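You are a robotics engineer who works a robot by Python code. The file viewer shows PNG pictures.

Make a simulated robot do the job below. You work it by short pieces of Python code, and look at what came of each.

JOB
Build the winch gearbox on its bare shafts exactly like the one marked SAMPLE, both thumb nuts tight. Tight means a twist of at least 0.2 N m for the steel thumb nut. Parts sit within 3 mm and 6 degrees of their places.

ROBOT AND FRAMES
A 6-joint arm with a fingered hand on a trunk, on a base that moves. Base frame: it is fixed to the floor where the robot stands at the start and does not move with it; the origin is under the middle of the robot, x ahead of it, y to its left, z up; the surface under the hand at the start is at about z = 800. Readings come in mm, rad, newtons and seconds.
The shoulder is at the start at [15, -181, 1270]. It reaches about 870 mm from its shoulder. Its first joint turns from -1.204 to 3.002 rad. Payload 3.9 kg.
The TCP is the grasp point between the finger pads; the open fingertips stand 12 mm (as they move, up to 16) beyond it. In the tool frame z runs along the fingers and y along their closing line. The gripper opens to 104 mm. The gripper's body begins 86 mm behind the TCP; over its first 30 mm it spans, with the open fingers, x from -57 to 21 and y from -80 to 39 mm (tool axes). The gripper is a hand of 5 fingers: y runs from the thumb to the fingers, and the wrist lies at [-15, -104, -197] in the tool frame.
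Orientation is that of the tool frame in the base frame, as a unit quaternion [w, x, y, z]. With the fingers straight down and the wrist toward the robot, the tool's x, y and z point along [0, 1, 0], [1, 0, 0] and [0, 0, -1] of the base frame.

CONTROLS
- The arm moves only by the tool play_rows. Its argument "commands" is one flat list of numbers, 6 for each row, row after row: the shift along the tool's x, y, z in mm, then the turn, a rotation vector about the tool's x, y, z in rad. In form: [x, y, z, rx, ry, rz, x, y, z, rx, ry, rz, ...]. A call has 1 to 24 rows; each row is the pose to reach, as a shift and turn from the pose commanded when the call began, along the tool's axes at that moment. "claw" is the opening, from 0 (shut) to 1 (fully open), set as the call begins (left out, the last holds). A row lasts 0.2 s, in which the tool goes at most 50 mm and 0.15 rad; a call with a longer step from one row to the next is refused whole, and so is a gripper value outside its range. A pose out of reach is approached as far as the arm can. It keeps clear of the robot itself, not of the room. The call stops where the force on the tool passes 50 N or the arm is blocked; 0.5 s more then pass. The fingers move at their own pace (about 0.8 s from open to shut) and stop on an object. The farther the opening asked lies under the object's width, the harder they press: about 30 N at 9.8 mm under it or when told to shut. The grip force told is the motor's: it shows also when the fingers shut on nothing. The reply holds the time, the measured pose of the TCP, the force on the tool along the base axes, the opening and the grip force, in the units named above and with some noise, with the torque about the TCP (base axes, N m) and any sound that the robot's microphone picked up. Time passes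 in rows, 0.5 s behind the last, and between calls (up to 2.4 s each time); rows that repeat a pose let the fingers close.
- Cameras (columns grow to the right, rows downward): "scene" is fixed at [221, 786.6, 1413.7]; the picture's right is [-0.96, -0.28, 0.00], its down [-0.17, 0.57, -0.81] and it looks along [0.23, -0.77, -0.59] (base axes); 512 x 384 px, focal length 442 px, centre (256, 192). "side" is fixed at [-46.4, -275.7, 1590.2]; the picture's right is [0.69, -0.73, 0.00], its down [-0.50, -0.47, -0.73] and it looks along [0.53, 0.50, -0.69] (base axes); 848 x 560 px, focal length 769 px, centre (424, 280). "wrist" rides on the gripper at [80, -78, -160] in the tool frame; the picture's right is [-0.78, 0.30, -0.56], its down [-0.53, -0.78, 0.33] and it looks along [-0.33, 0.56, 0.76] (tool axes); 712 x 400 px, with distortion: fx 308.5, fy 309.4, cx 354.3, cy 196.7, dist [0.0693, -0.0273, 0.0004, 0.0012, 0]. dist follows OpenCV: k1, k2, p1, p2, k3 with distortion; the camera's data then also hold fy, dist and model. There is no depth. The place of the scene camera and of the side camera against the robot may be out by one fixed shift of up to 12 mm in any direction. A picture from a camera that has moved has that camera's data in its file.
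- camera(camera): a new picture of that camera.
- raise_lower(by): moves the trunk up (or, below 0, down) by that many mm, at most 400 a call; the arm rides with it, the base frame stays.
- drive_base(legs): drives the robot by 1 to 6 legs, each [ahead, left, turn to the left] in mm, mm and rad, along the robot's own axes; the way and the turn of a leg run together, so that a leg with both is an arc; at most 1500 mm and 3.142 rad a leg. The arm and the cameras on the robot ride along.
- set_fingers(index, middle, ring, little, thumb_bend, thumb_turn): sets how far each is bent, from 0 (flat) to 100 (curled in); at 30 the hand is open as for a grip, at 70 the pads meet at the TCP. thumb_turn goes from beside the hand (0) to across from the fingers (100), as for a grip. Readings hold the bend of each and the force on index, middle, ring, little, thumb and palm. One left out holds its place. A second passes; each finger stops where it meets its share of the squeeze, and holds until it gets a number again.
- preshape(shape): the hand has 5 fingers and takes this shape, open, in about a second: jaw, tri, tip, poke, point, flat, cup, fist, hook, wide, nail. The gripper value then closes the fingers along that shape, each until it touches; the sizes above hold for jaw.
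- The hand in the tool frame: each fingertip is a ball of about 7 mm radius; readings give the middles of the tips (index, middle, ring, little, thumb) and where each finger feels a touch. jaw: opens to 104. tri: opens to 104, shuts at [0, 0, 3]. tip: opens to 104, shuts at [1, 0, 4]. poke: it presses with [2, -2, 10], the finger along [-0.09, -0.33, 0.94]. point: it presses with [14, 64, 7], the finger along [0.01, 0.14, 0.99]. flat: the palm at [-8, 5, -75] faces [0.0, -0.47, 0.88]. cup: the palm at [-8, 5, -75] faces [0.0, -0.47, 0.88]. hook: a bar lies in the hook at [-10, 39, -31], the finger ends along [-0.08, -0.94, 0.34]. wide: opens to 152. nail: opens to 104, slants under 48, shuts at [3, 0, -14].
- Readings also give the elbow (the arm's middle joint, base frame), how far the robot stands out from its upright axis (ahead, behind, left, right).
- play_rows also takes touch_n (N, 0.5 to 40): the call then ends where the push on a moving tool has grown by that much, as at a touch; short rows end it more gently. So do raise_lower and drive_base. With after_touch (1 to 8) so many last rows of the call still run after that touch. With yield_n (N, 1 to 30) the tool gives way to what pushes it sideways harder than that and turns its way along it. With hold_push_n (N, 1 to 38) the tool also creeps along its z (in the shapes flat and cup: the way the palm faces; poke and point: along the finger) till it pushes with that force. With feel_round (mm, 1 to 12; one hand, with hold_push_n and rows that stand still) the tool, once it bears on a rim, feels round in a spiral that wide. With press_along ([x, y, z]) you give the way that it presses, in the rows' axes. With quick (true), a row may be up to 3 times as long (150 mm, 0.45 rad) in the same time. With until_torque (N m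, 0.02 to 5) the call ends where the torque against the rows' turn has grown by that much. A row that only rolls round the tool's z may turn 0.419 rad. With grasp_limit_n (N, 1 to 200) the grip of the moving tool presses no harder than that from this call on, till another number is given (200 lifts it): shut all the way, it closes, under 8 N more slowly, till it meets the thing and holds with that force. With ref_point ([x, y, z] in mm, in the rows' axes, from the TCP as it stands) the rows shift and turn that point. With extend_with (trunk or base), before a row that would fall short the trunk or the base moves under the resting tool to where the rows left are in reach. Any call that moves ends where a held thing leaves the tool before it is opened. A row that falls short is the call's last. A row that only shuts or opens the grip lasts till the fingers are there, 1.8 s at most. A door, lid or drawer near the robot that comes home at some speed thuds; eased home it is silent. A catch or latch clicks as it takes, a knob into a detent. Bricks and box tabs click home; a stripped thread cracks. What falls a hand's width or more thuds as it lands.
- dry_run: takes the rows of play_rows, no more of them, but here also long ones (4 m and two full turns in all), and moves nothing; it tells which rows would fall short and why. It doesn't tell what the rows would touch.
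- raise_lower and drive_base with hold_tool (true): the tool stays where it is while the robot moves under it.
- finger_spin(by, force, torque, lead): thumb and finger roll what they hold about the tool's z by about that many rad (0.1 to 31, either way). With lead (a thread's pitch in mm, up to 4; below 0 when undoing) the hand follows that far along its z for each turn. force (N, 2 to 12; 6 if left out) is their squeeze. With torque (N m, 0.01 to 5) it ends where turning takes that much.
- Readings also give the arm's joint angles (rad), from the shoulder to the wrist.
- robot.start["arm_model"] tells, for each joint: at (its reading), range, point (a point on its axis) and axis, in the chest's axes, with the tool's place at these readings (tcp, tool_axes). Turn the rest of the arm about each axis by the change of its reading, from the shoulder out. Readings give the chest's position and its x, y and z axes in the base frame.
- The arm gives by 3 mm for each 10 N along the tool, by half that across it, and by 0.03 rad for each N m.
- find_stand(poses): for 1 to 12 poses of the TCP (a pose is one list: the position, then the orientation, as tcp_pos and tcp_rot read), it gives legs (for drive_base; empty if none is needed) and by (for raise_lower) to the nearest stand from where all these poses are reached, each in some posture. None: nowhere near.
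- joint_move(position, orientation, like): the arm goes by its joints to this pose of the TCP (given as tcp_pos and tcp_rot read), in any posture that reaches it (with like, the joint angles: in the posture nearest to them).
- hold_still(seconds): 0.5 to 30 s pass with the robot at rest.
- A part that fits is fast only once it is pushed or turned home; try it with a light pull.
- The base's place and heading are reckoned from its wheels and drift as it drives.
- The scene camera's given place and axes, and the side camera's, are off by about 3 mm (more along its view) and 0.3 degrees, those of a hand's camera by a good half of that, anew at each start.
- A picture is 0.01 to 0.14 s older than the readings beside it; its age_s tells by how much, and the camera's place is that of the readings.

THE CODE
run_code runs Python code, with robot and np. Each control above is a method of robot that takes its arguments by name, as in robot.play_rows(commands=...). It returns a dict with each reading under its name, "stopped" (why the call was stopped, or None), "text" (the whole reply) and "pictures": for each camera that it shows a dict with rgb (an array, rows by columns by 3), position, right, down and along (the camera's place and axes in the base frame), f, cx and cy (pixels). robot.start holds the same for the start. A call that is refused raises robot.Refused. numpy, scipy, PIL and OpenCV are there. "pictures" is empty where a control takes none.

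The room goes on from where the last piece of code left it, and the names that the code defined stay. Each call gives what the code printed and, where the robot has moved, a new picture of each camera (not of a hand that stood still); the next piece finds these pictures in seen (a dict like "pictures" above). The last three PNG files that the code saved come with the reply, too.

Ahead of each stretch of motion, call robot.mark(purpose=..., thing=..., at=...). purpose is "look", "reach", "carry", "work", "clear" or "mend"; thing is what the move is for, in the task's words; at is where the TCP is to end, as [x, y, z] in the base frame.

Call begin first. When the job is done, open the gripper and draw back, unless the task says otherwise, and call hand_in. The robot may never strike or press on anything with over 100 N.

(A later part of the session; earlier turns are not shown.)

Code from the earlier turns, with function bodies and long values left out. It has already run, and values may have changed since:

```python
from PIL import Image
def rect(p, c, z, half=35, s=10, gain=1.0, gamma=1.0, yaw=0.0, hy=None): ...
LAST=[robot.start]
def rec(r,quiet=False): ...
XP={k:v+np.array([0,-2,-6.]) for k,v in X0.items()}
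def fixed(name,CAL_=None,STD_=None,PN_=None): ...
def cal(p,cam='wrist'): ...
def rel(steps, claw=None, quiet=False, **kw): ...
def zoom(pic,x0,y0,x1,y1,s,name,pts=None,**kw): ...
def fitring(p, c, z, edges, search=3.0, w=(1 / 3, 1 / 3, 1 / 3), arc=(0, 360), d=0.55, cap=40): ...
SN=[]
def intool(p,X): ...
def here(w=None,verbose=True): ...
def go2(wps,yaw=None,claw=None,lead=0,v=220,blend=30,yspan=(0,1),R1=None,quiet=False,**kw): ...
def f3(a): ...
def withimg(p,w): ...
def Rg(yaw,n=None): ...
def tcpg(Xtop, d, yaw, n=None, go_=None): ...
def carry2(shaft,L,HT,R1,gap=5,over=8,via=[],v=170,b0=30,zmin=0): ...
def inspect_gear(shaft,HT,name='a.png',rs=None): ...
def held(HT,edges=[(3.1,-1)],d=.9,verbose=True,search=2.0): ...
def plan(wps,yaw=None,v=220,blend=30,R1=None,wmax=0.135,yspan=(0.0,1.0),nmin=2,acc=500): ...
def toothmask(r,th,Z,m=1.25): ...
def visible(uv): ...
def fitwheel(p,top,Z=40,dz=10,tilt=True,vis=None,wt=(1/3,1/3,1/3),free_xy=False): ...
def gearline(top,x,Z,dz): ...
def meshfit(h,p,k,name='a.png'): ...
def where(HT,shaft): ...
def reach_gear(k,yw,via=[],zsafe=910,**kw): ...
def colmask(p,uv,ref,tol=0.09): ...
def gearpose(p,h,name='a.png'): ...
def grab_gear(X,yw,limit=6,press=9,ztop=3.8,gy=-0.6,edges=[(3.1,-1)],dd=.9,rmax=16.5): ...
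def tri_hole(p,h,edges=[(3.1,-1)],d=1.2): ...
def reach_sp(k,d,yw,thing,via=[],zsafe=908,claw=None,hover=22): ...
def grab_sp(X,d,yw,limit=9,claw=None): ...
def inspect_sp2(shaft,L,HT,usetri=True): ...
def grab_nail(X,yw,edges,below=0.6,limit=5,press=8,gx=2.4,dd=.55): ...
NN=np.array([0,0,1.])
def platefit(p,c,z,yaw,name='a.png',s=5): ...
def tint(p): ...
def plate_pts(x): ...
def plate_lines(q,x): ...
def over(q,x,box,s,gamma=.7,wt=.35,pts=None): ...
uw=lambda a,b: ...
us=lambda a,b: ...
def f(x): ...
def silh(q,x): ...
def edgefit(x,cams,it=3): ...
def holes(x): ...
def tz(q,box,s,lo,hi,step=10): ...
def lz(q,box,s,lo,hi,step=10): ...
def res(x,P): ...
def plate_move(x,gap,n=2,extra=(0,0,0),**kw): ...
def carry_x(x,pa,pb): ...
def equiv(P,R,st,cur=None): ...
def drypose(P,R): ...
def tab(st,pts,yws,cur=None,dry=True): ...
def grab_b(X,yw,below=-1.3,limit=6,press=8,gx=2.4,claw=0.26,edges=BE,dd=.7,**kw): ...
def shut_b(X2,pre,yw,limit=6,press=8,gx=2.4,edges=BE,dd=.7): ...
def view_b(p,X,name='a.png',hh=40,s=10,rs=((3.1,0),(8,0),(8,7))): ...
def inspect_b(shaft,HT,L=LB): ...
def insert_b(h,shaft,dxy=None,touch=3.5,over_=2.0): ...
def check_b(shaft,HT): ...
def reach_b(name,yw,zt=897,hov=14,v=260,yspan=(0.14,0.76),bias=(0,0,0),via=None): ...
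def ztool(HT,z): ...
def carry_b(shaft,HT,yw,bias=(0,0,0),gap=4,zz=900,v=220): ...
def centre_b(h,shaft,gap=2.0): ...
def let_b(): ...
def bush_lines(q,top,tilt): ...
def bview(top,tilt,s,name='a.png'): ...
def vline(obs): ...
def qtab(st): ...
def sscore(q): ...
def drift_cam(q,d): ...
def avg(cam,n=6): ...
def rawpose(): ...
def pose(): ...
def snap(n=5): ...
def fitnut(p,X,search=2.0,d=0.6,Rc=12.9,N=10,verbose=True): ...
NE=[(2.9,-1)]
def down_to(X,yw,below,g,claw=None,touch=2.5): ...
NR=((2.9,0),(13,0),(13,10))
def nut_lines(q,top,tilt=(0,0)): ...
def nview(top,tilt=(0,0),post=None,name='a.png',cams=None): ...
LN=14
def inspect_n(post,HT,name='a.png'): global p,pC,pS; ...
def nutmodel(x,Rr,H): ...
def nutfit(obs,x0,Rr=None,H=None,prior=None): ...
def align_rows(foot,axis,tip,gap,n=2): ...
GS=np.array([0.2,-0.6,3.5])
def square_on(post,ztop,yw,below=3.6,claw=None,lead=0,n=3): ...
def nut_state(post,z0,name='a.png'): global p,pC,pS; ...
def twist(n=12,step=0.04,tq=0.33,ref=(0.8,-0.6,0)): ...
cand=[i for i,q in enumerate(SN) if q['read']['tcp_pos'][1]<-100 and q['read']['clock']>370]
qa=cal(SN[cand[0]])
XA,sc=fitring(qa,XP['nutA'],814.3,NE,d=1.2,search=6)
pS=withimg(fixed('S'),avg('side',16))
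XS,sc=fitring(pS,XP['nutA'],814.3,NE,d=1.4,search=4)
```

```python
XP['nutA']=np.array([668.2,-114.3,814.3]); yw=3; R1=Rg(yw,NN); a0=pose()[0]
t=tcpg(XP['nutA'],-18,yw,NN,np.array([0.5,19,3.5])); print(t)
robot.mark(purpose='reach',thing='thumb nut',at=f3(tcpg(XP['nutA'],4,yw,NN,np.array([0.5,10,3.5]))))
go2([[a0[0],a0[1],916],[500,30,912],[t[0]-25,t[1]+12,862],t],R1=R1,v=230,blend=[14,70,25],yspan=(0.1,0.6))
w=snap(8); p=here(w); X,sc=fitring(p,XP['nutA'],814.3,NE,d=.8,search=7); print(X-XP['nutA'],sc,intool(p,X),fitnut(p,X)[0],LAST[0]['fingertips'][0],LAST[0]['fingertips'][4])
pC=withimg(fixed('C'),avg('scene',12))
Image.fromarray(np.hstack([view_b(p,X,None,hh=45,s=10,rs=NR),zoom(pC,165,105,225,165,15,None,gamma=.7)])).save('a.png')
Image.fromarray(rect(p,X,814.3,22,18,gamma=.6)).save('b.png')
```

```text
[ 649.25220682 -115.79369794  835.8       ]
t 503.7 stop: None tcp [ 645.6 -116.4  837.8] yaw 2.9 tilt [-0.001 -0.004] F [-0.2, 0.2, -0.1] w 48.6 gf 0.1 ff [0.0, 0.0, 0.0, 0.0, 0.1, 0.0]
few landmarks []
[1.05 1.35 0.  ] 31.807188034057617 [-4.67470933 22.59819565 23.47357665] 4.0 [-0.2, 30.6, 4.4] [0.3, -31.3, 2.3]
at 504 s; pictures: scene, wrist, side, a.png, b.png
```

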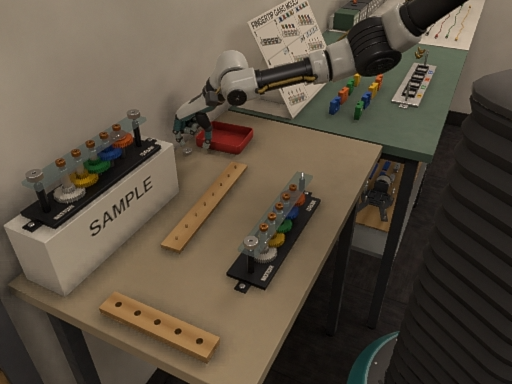

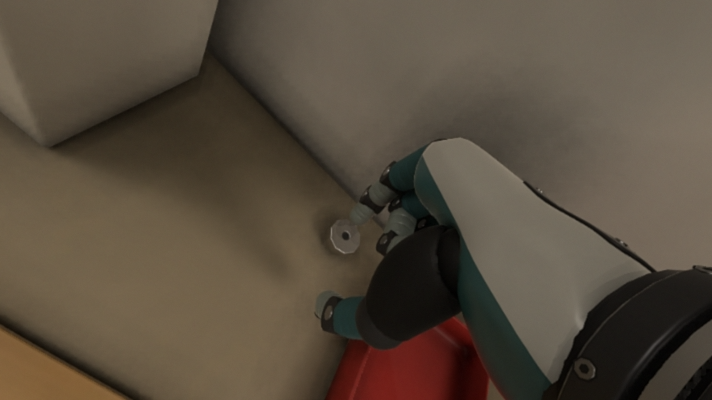

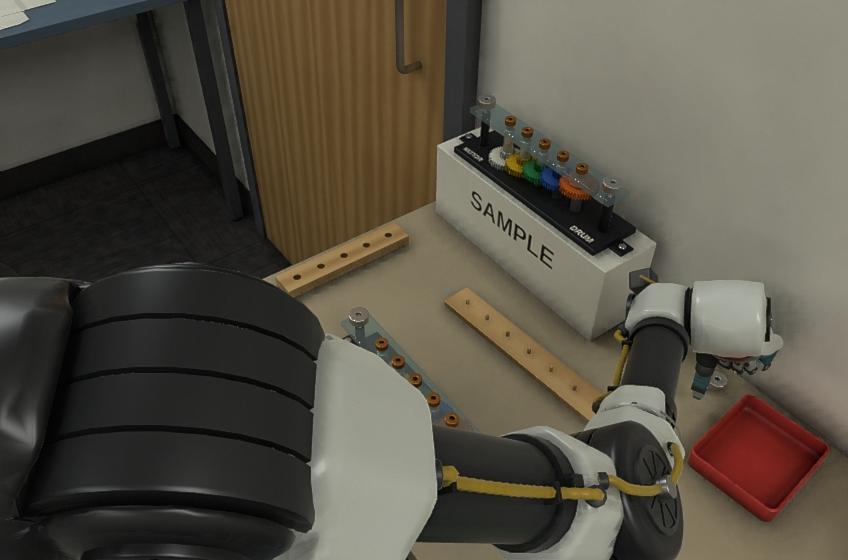

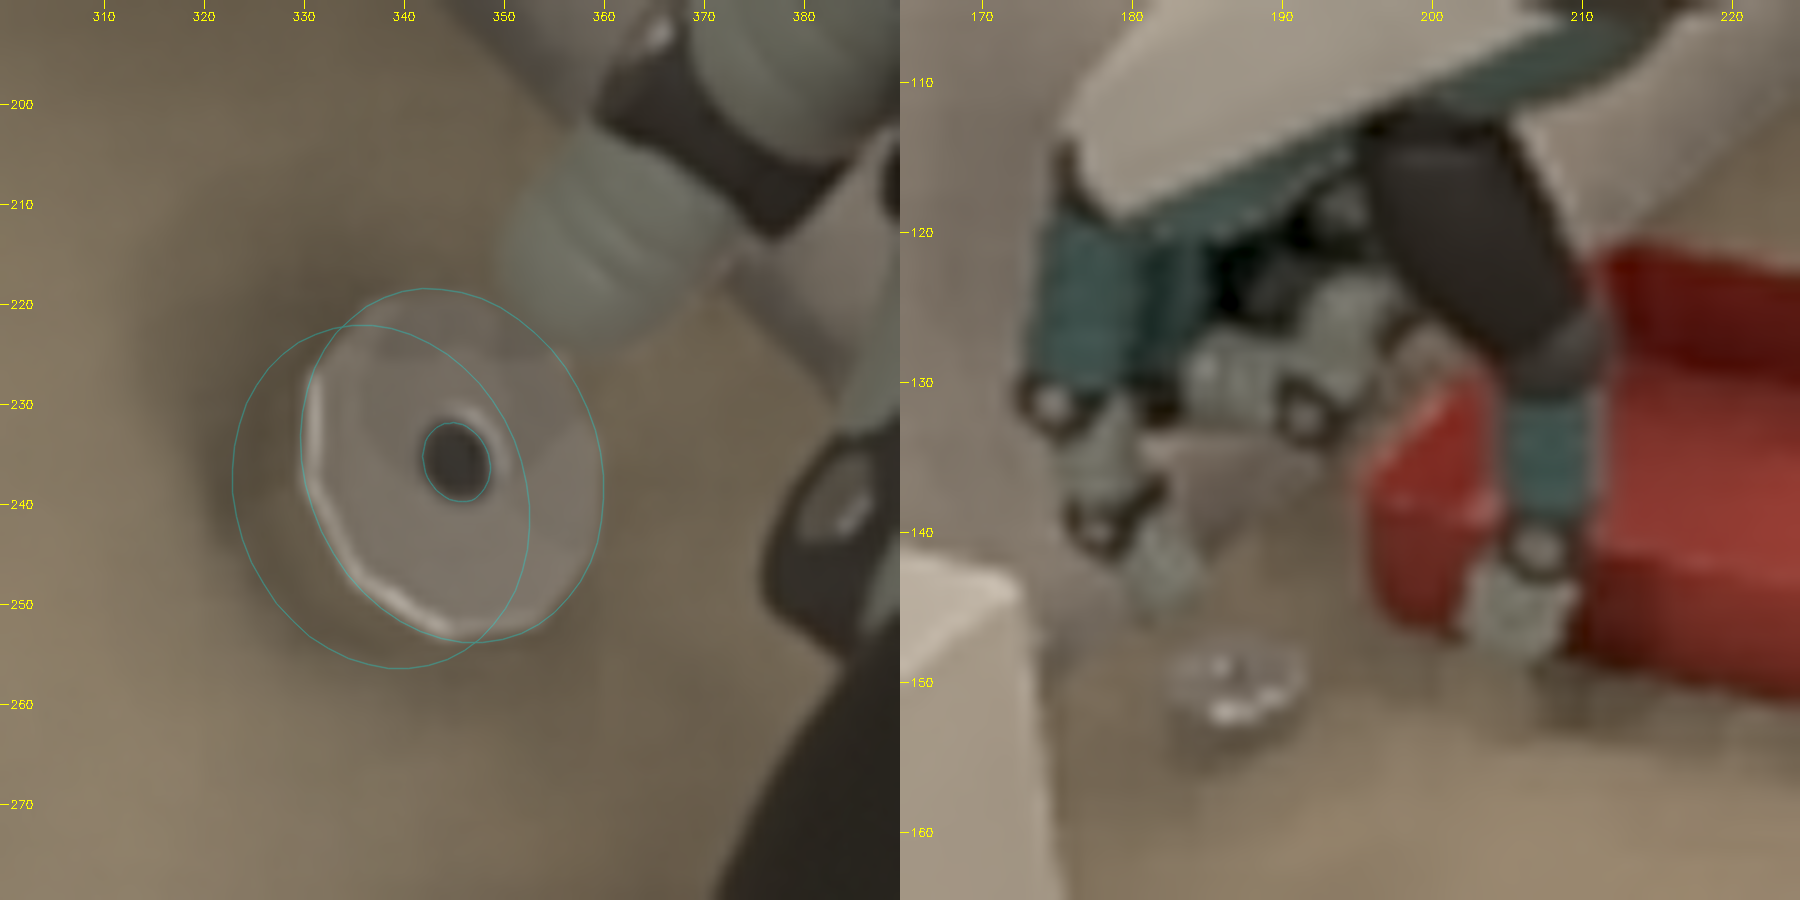

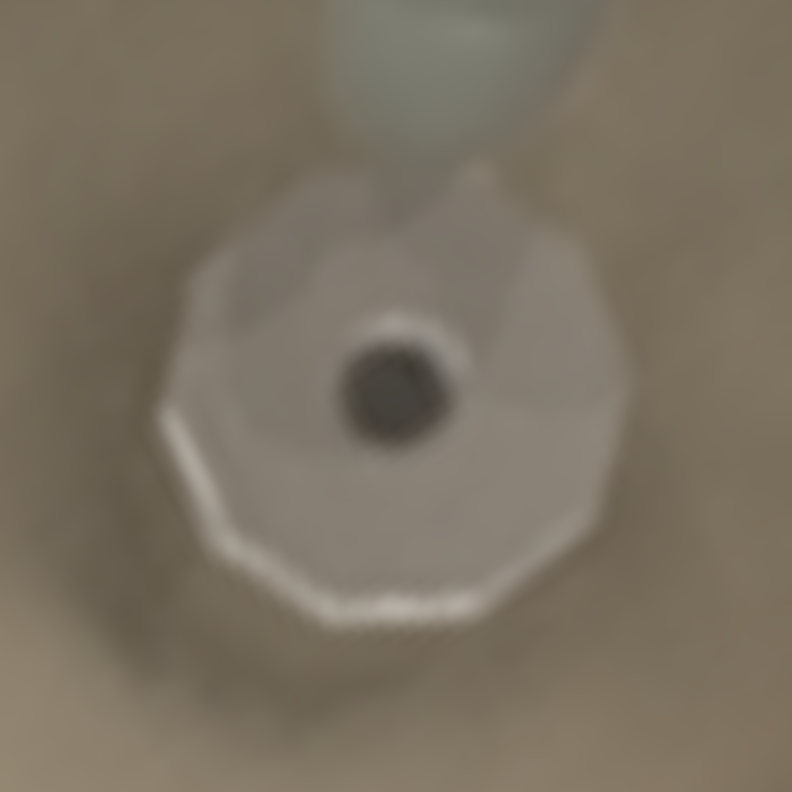

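```python
w=snap(10); p=here(w); print(pose()[0], LAST[0]['fingertips'])
X2,sc=fitring(p,X,X[2],NE,d=.8,search=4); print(X,X2,sc,intool(p,X2),fitnut(p,X2)[0], NN, GS)
Image.fromarray(np.clip(p['rgb'],0,255).astype(np.uint8)).resize((1424,800),Image.LANCZOS).save('a.png')
view_b(p,X2,'b.png',40,10,rs=NR)
```

```text
few landmarks []
[ 646.4757562  -109.41796043  837.80227846] [[-0.2, 30.6, 4.4], [-8.8, -4.4, -47.0], [-24.9, -7.4, -55.6], [-36.3, -7.7, -62.2], [0.3, -31.3, 2.3]]
[ 669.25 -112.95  814.3 ] [ 669.25 -112.95  814.3 ] 31.866622924804688 [-4.67476346 22.59609259 23.47470475] 4.0 [0. 0. 1.] [ 0.2 -0.6  3.5]
at 504 s; pictures: a.png, b.png
```

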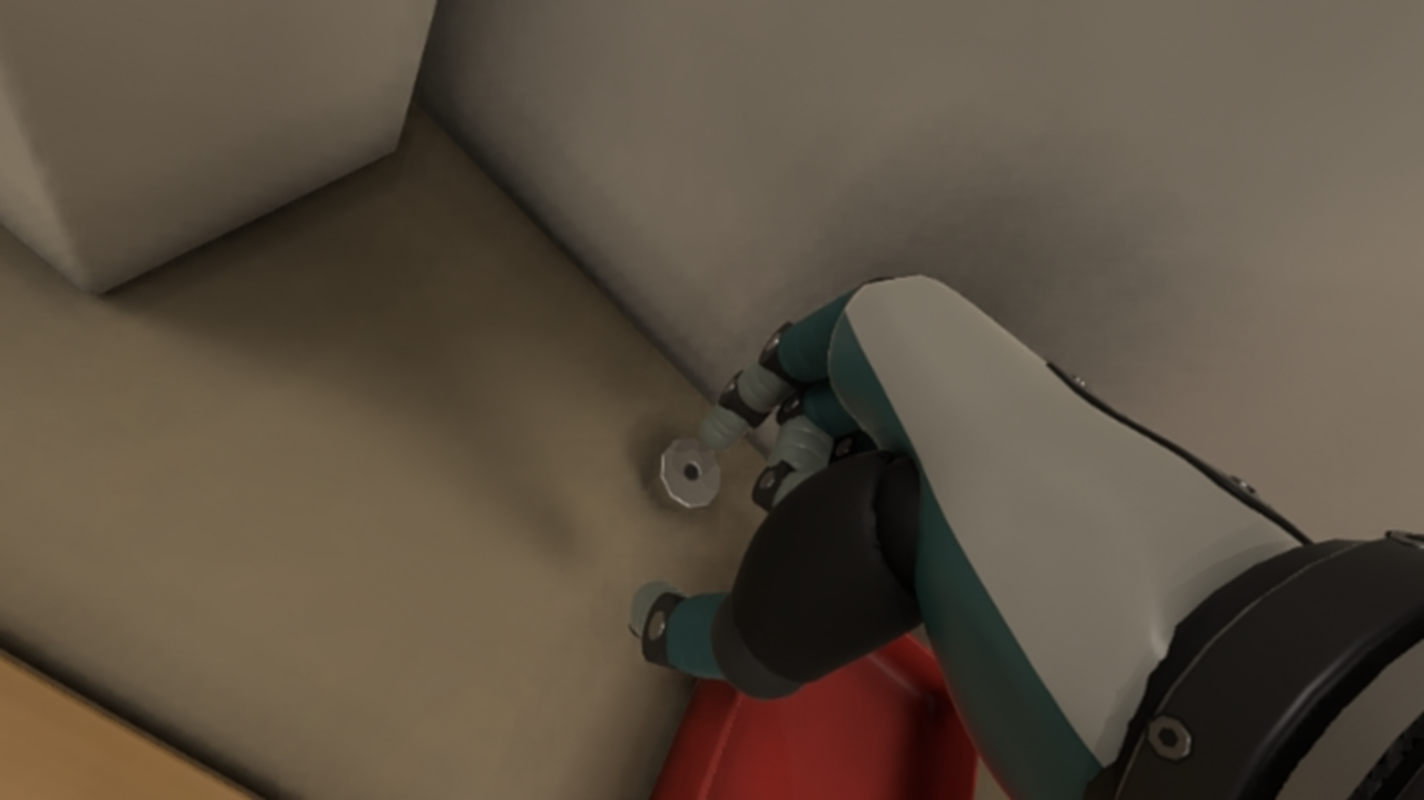

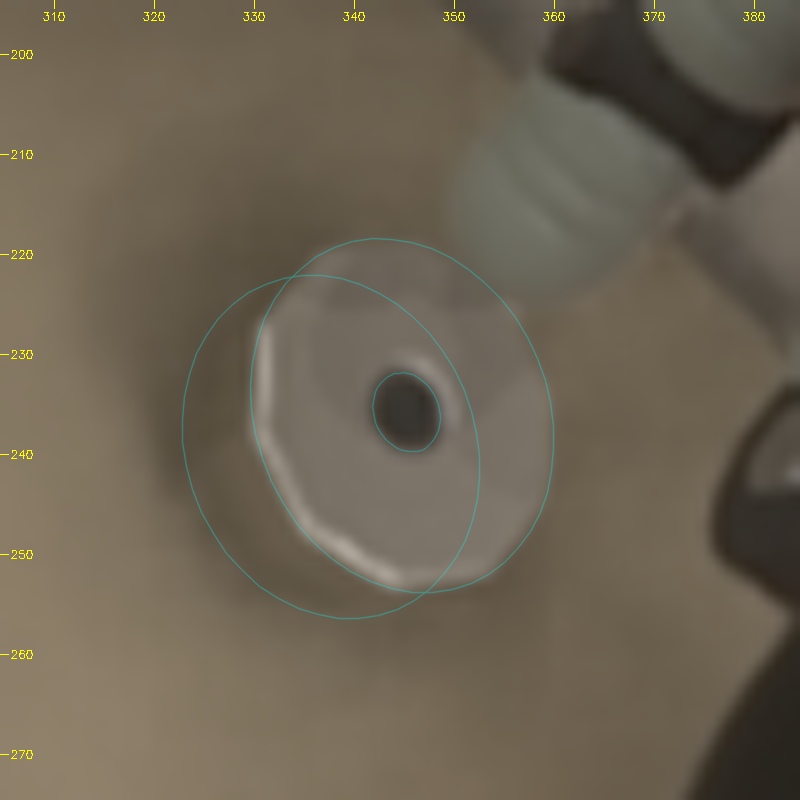

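```python
yw=3.5
robot.mark(purpose='reach',thing='thumb nut',at=[float(a) for a in tcpg(X,4.0,yw,NN,np.array([0.7,9.3,3.5]))])
down_to(X,yw,4.0,g=np.array([0.7,9.3,3.5]))
w=snap(10); p=here(w); a,R=pose(); X2,sc=fitring(p,a+R@[0.7,9.3,-0.5],X[2],NE,d=.8,search=4); print(X2,sc,intool(p,X2))
Image.fromarray(np.clip(p['rgb'],0,255).astype(np.uint8)).resize((1424,800),Image.LANCZOS).save('a.png')
view_b(p,X2,'b.png',40,10,rs=NR)
```

```text
t 506.1 stop: None tcp [ 658.7 -121.5  813.5] yaw 3.4 tilt [-0.004 -0.002] F [1.0, -0.4, -0.1] w 48.6 gf 0.0 ff [0.0, 0.0, 0.0, 0.0, 0.1, 0.0]
None [-0.2, 30.6, 4.4] [0.3, -31.3, 2.3]
few landmarks []
[ 670.81140232 -114.18953738  814.3       ] 24.592222213745117 [ 0.87143436 10.61392972  0.27017744]
at 506 s; pictures: scene, wrist, side, a.png, b.png
```

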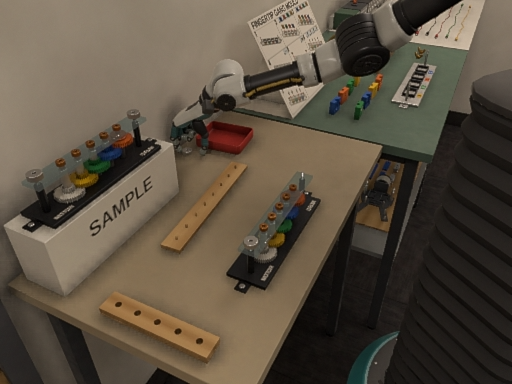

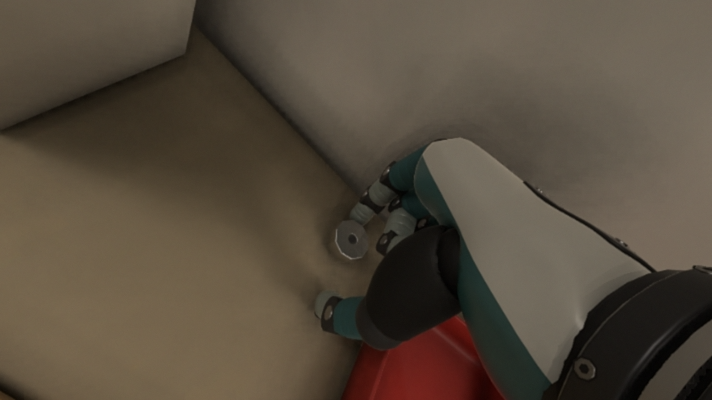

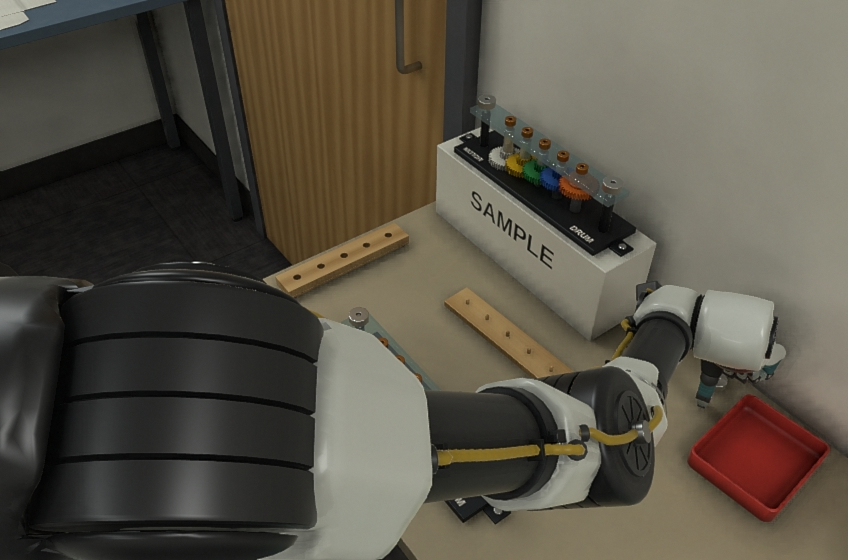

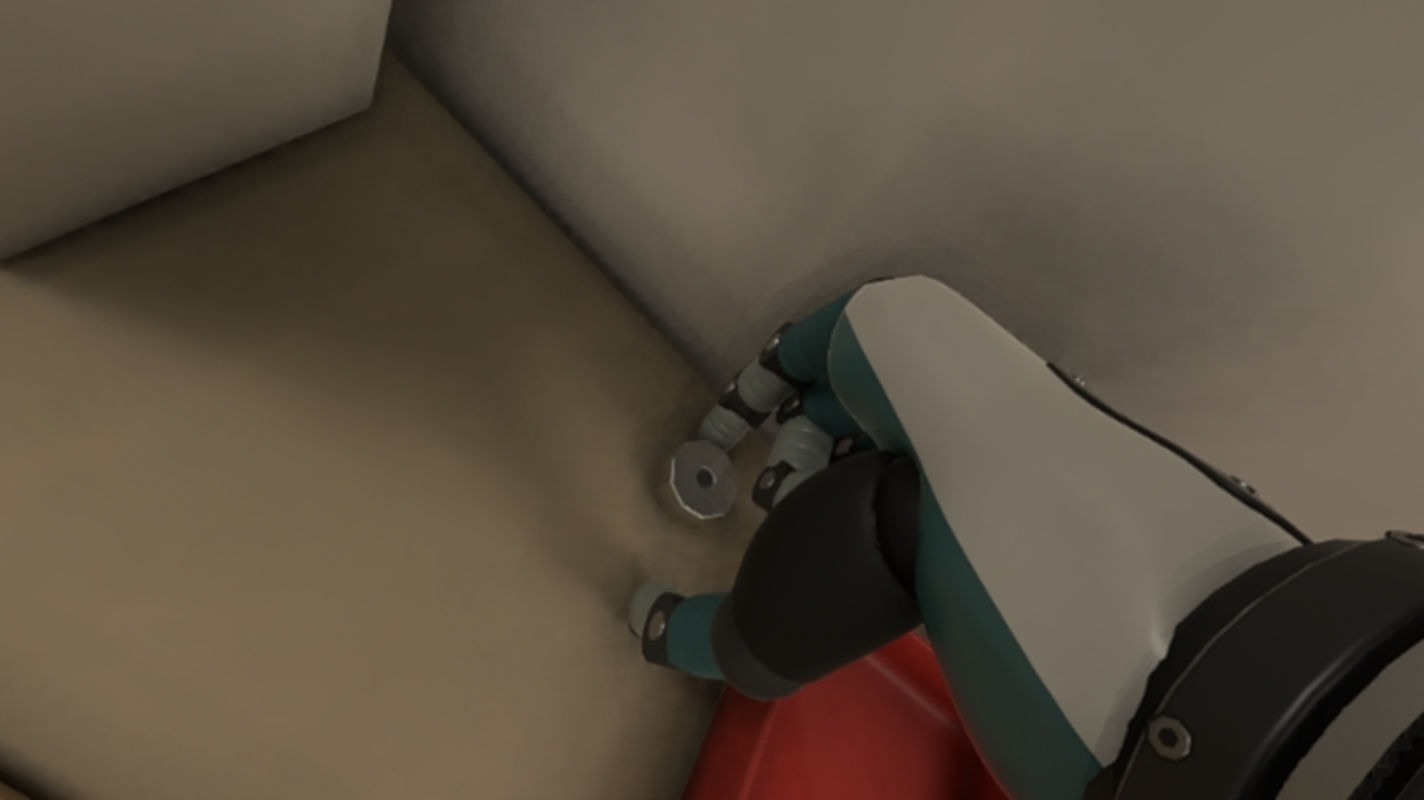

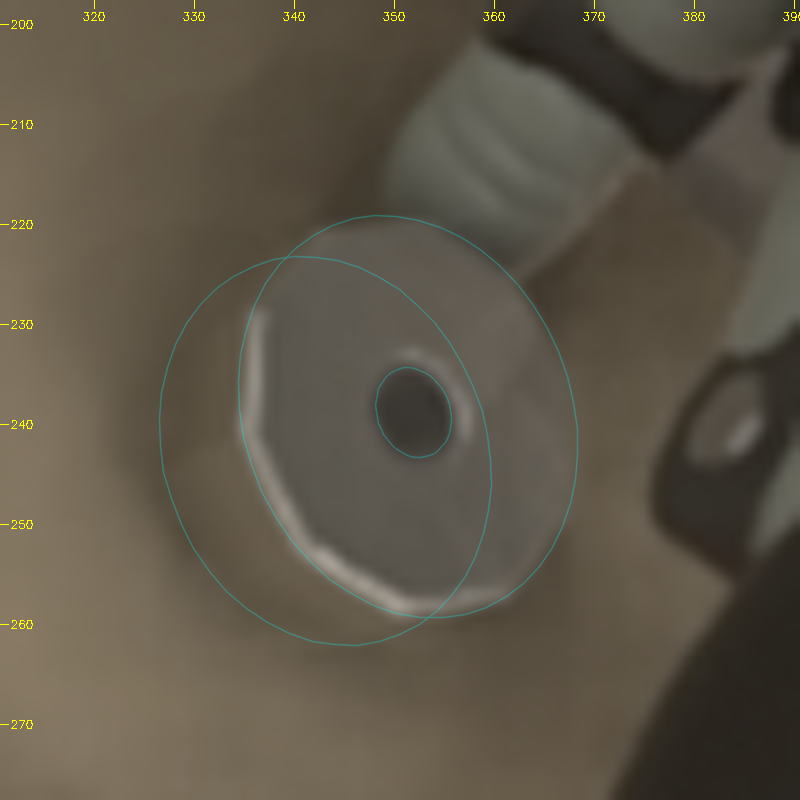

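```python
r=rec(robot.play_rows(commands=[0,0,0.4,0,0,0],claw=0.0,grasp_limit_n=12))
if r['gripper_force']<8: r=rec(robot.hold_still(seconds=0.5))
print(r['fingertips'][0],r['fingertips'][4],r.get('touch'))
w=snap(10); p=here(w); a,R=pose(); X2,sc=fitring(p,a+R@[0.7,0,-0.5],X[2],NE,d=.8,search=5); print(X2,sc,intool(p,X2),fitnut(p,X2)[0])
view_b(p,X2,'b.png',40,10,rs=NR)
```

```text
t 508.3 stop: None tcp [ 658.4 -121.5  813.5] yaw 3.4 tilt [-0.001 -0.001] F [-0.4, -0.1, -0.6] w 22.9 gf 5.8 ff [3.9, 0.1, 0.1, 0.0, 3.9, 0.0]
t 508.8 stop: None tcp [ 658.3 -121.6  813.4] yaw 3.4 tilt [-0.001 -0.001] F [-0.3, -0.1, 0.3] w 22.5 gf 6.9 ff [5.8, 0.0, 0.1, 0.0, 5.8, 0.1]
[0.5, 16.2, 4.5] [0.2, -18.5, 3.2] [[1.7, 11.9, 4.4], None, None, None, [2.3, -13.4, 3.2]]
few landmarks []
[ 657.77317462 -114.31284595  814.3       ] 24.311325073242188 [ 2.70583805 -0.82615907 -0.23544785] 5.0
at 509 s; pictures: scene, wrist, side, b.png
```

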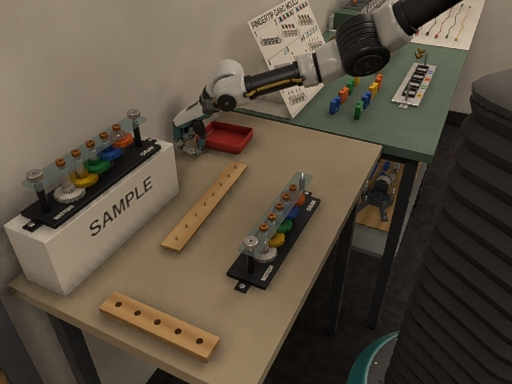

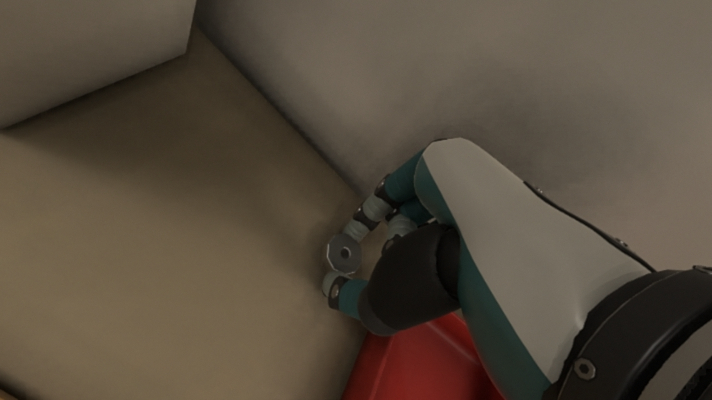

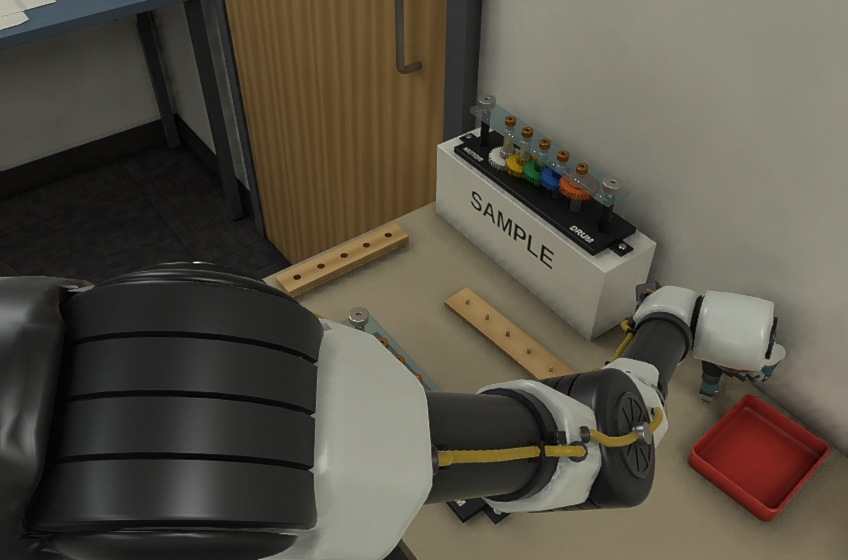

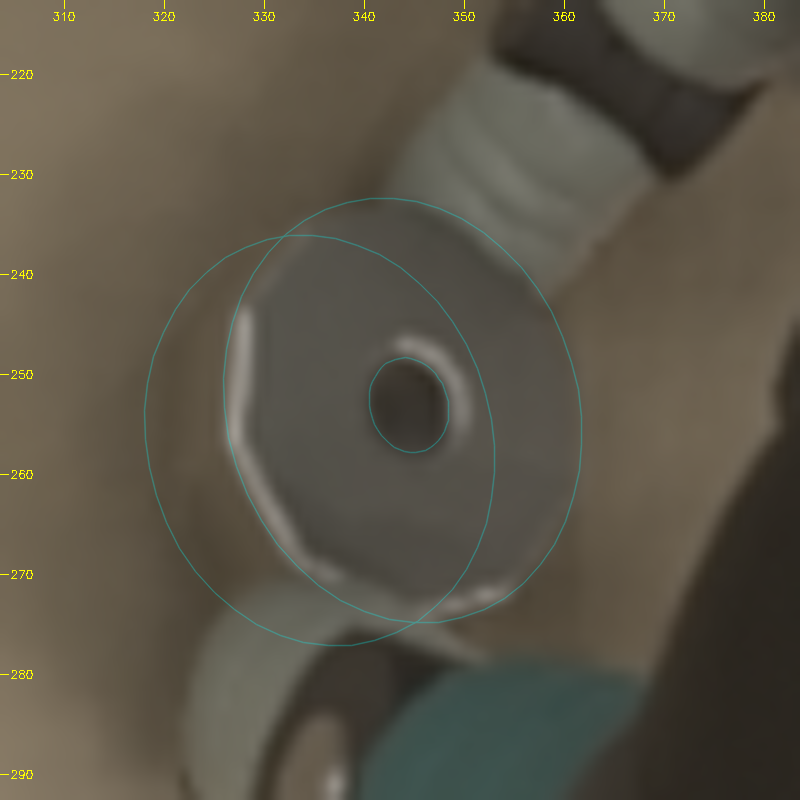

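```python
r=rec(robot.hold_still(seconds=0.5)); print(r['fingertips'][0],r['fingertips'][4],r.get('touch'))
w=snap(12); p=here(w); a,R=pose(); X2,sc=fitring(p,a+R@[2,0,-0.5],X[2],NE,d=.8,search=5); print(X2,sc,intool(p,X2),fitnut(p,X2)[0])
view_b(p,X2,'b.png',40,10,rs=NR)
```

```text
t 509.3 stop: None tcp [ 658.3 -121.4  813.6] yaw 3.4 tilt [-0.001 -0.001] F [0.4, 0.5, 1.0] w 20.9 gf 7.2 ff [5.6, 0.0, 0.1, 0.0, 5.5, 0.1]
[0.5, 16.2, 4.5] [0.2, -18.5, 3.2] [[0.8, 11.8, 3.7], None, None, None, [1.7, -12.4, 2.8]]
few landmarks []
[ 658.07874815 -114.37555694  814.3       ] 24.11084747314453 [ 2.48087357 -0.47062482 -0.03449804] 8.0
at 509 s; pictures: scene, wrist, side, b.png
```

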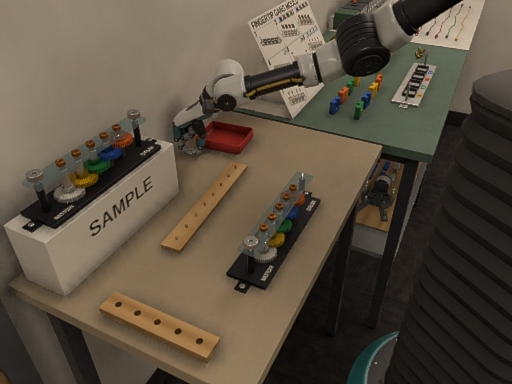

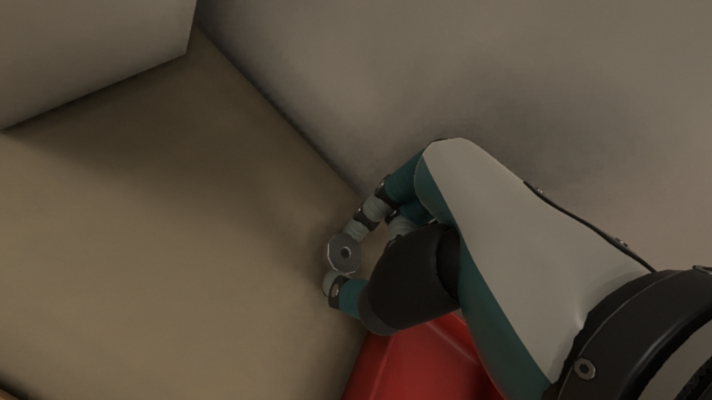

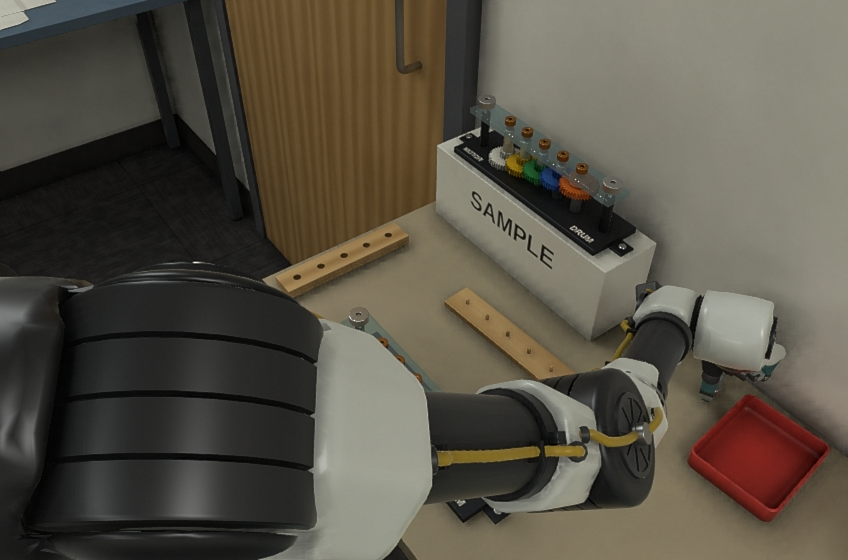

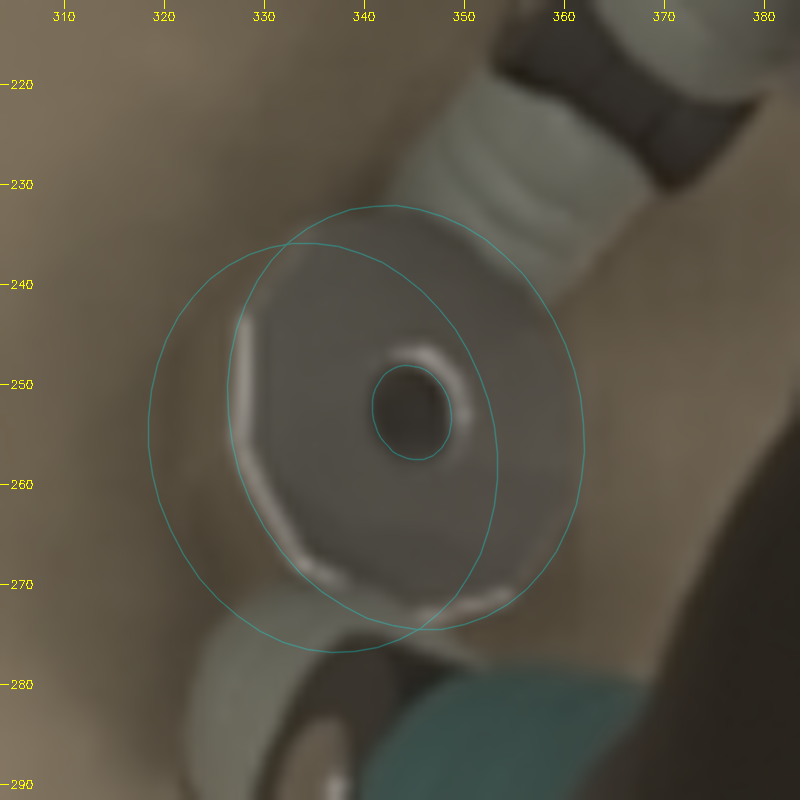

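```python
robot.mark(purpose='carry',thing='thumb nut',at=[float(a) for a in XP['postD']+[0,0,30]])
r=rel([[0,0,3],[-1,0,9],[-3,0,17],[-6,1,25],[-8,1.5,29]])
print(r['fingertips'][0],r['fingertips'][4],r.get('touch'))
w=snap(12); p=here(w); a,R=pose(); X0=a+R@[2.5,-0.5,0]; X2,sc=fitring(p,X0,X0[2],NE,d=.8,search=5); print(X2,sc,intool(p,X2),fitnut(p,X2)[0])
view_b(p,X2,'b.png',40,10,rs=NR)
```

```text
t 511.5 stop: None tcp [ 651.  -119.5  842.1] yaw 3.4 tilt [-0.001 -0.001] F [-0.6, 0.1, -0.1] w 21.1 gf 6.9 ff [6.0, 0.0, 0.0, 0.0, 5.7, 0.1]
[0.8, 15.9, 3.3] [0.2, -18.5, 3.2] [[0.8, 11.1, 3.6], None, None, None, [2.5, -13.7, 2.8]]
few landmarks []
[ 650.47743116 -109.93737372  844.12494821] 23.571266174316406 [ 2.72649958e+00 -9.37261807e-01  2.33157848e-04] 6.000000000000001
at 512 s; pictures: scene, wrist, side, b.png
```

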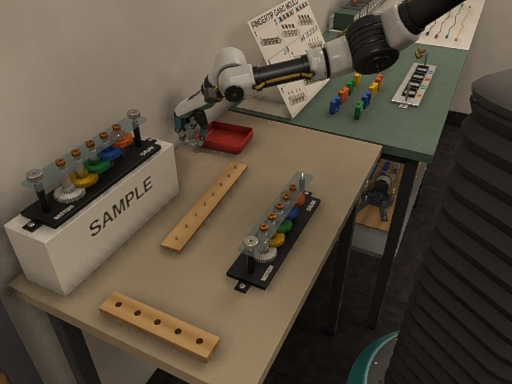

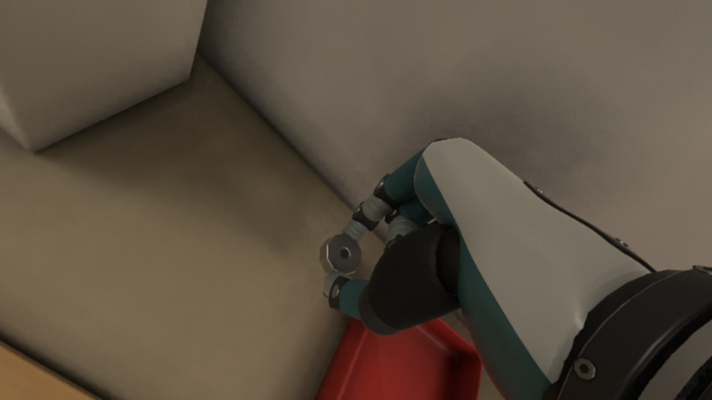

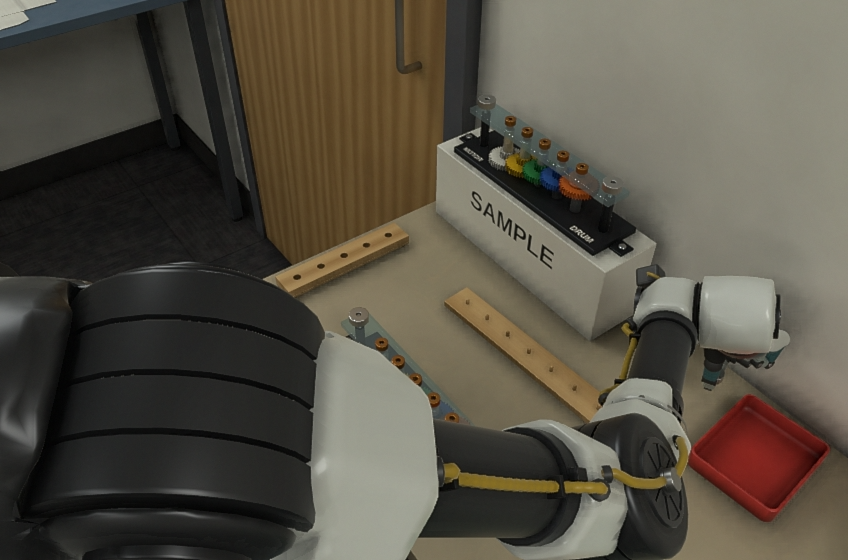

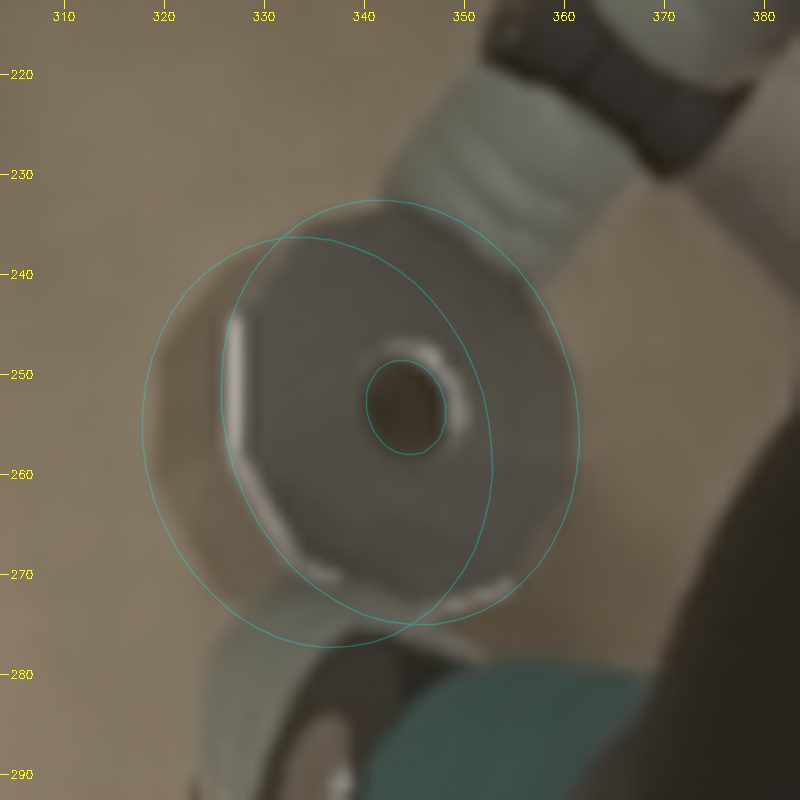

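```python
HT=intool(p,X2).copy(); HT[2]=0.0
print({k:np.round(v,1) for k,v in XP.items()})
R1=Rg(3.4,NN); tgt=XP['postD']+[0,0,LN+13]-R1@HT
a,_=pose(); print(a,tgt)
r=go2([a+[-60,22,42],tgt+[70,-27,6],tgt],R1=R1,v=150,blend=45)
h=inspect_n('postD',HT)
```

```text
{'white': array([602.5, 299.3, 817.9]), 'orange': array([504.6, 308.3, 818.1]), 'yellow': array([367.4, 353.6, 817.9]), 'green': array([481.4, 203.8, 817.9]), 'blue': array([643. , -26.7, 818. ]), 'b1': array([419.2, 420.3, 826.2]), 'b2': array([458.6, 413.1, 826.2]), 'b3': array([497.8, 405.8, 826.2]), 'b4': array([537.2, 398.7, 826.2]), 'b5': array([576.5, 391.3, 826.2]), 'postM': array([386.5, 250.1, 883.7]), 'sh1': array([377. , 198.3, 876.2]), 'sh2': array([370.5, 163.8, 876.2]), 'sh3': array([364.1, 129.3, 876.2]), 'sh4': array([357.8,  94.8, 876.2]), 'sh5': array([351.4,  60.3, 876.2]), 'postD': array([341.8,   8.6, 883.7]), 'sp1': array([546.4, 215.8, 820.9]), 'sp2': array([552.5, 187.3, 829.9]), 'sp3': array([554.4, 159.8, 838.9]), 'sp4': array([543.8, 106.8, 838.9]), 'sp5': array([547. ,  77.9, 820.9]), 'sp6': array([534.5,  49.9, 847.7]), 'sp7': array([529.9,   9.9, 847.7]), 'sp8': array([511.8, -51.7, 829.9]), 'nutA': array([ 668.2, -114.3,  814.3]), 'screwM': array([392.9, 284.3, 806. ]), 'screwD': array([335.5, -25.1, 806. ]), 'cornerMa': array([351.4, 278.5, 809. ]), 'cornerMb': array([429.2, 264.4, 809. ]), 'cornerDa': array([299.1,  -5.6, 809. ]), 's_nutM': array([ 721.7,  329.6, 1017.3]), 's_nutD': array([ 676.8,   89.4, 1017.3]), 's_B1': array([ 711.8,  278.5, 1010.6]), 's_B2': array([ 705.4,  244.2, 1010.6]), 's_B3': array([ 699. ,  209.8, 1010.6]), 's_B4': array([ 692.6,  175.3, 1010.6]), 's_B5': array([ 686.3,  141. , 1010.6]), 's_screwM': array([727.5, 364.5, 936.8]), 's_screwD': array([671.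 ,  55.1, 936.7]), 'nutB': array([ 483. , -143.1,  814.3]), 'h1': array([364.6, 132.4, 911.2]), 't_M': array([359.4, 262.2, 809. ]), 't_OT': array([356. , 249.1, 809.1]), 't_R': array([353.8, 229.8, 809.1]), 't_DR': array([317.3,  35.7, 809. ]), 't_UM': array([311.9,  13. , 809. ])}
[ 651.57574066 -112.60307654  844.12703536] [342.86288296   5.98347846 910.68281008]
t 516.0 stop: None tcp [343.5  -2.5 907.2] yaw 3.3 tilt [ 0.004 -0.001] F [0.3, 0.4, -0.1] w 20.5 gf 12.1 ff [10.7, 0.0, 0.0, 0.0, 10.1, 0.0]
locate 8 rms 0.62 [('cornerDa', np.float64(1.3)), ('Bsh4', np.float64(0.9))] [-0.   2.2  0.8  2.6 -2.7  6.4]
in tool [ 3.5  -0.49  0.01] 28 to go [ 0.86  2.05 -9.75] tilt [0.01  0.005] [0.8, 15.9, 3.3] [-0.3, -18.0, 3.3] [[2.1, 12.5, 4.0], None, None, None, [1.6, -13.0, 2.9]]
at 516 s; pictures: scene, wrist, side, a.png
```

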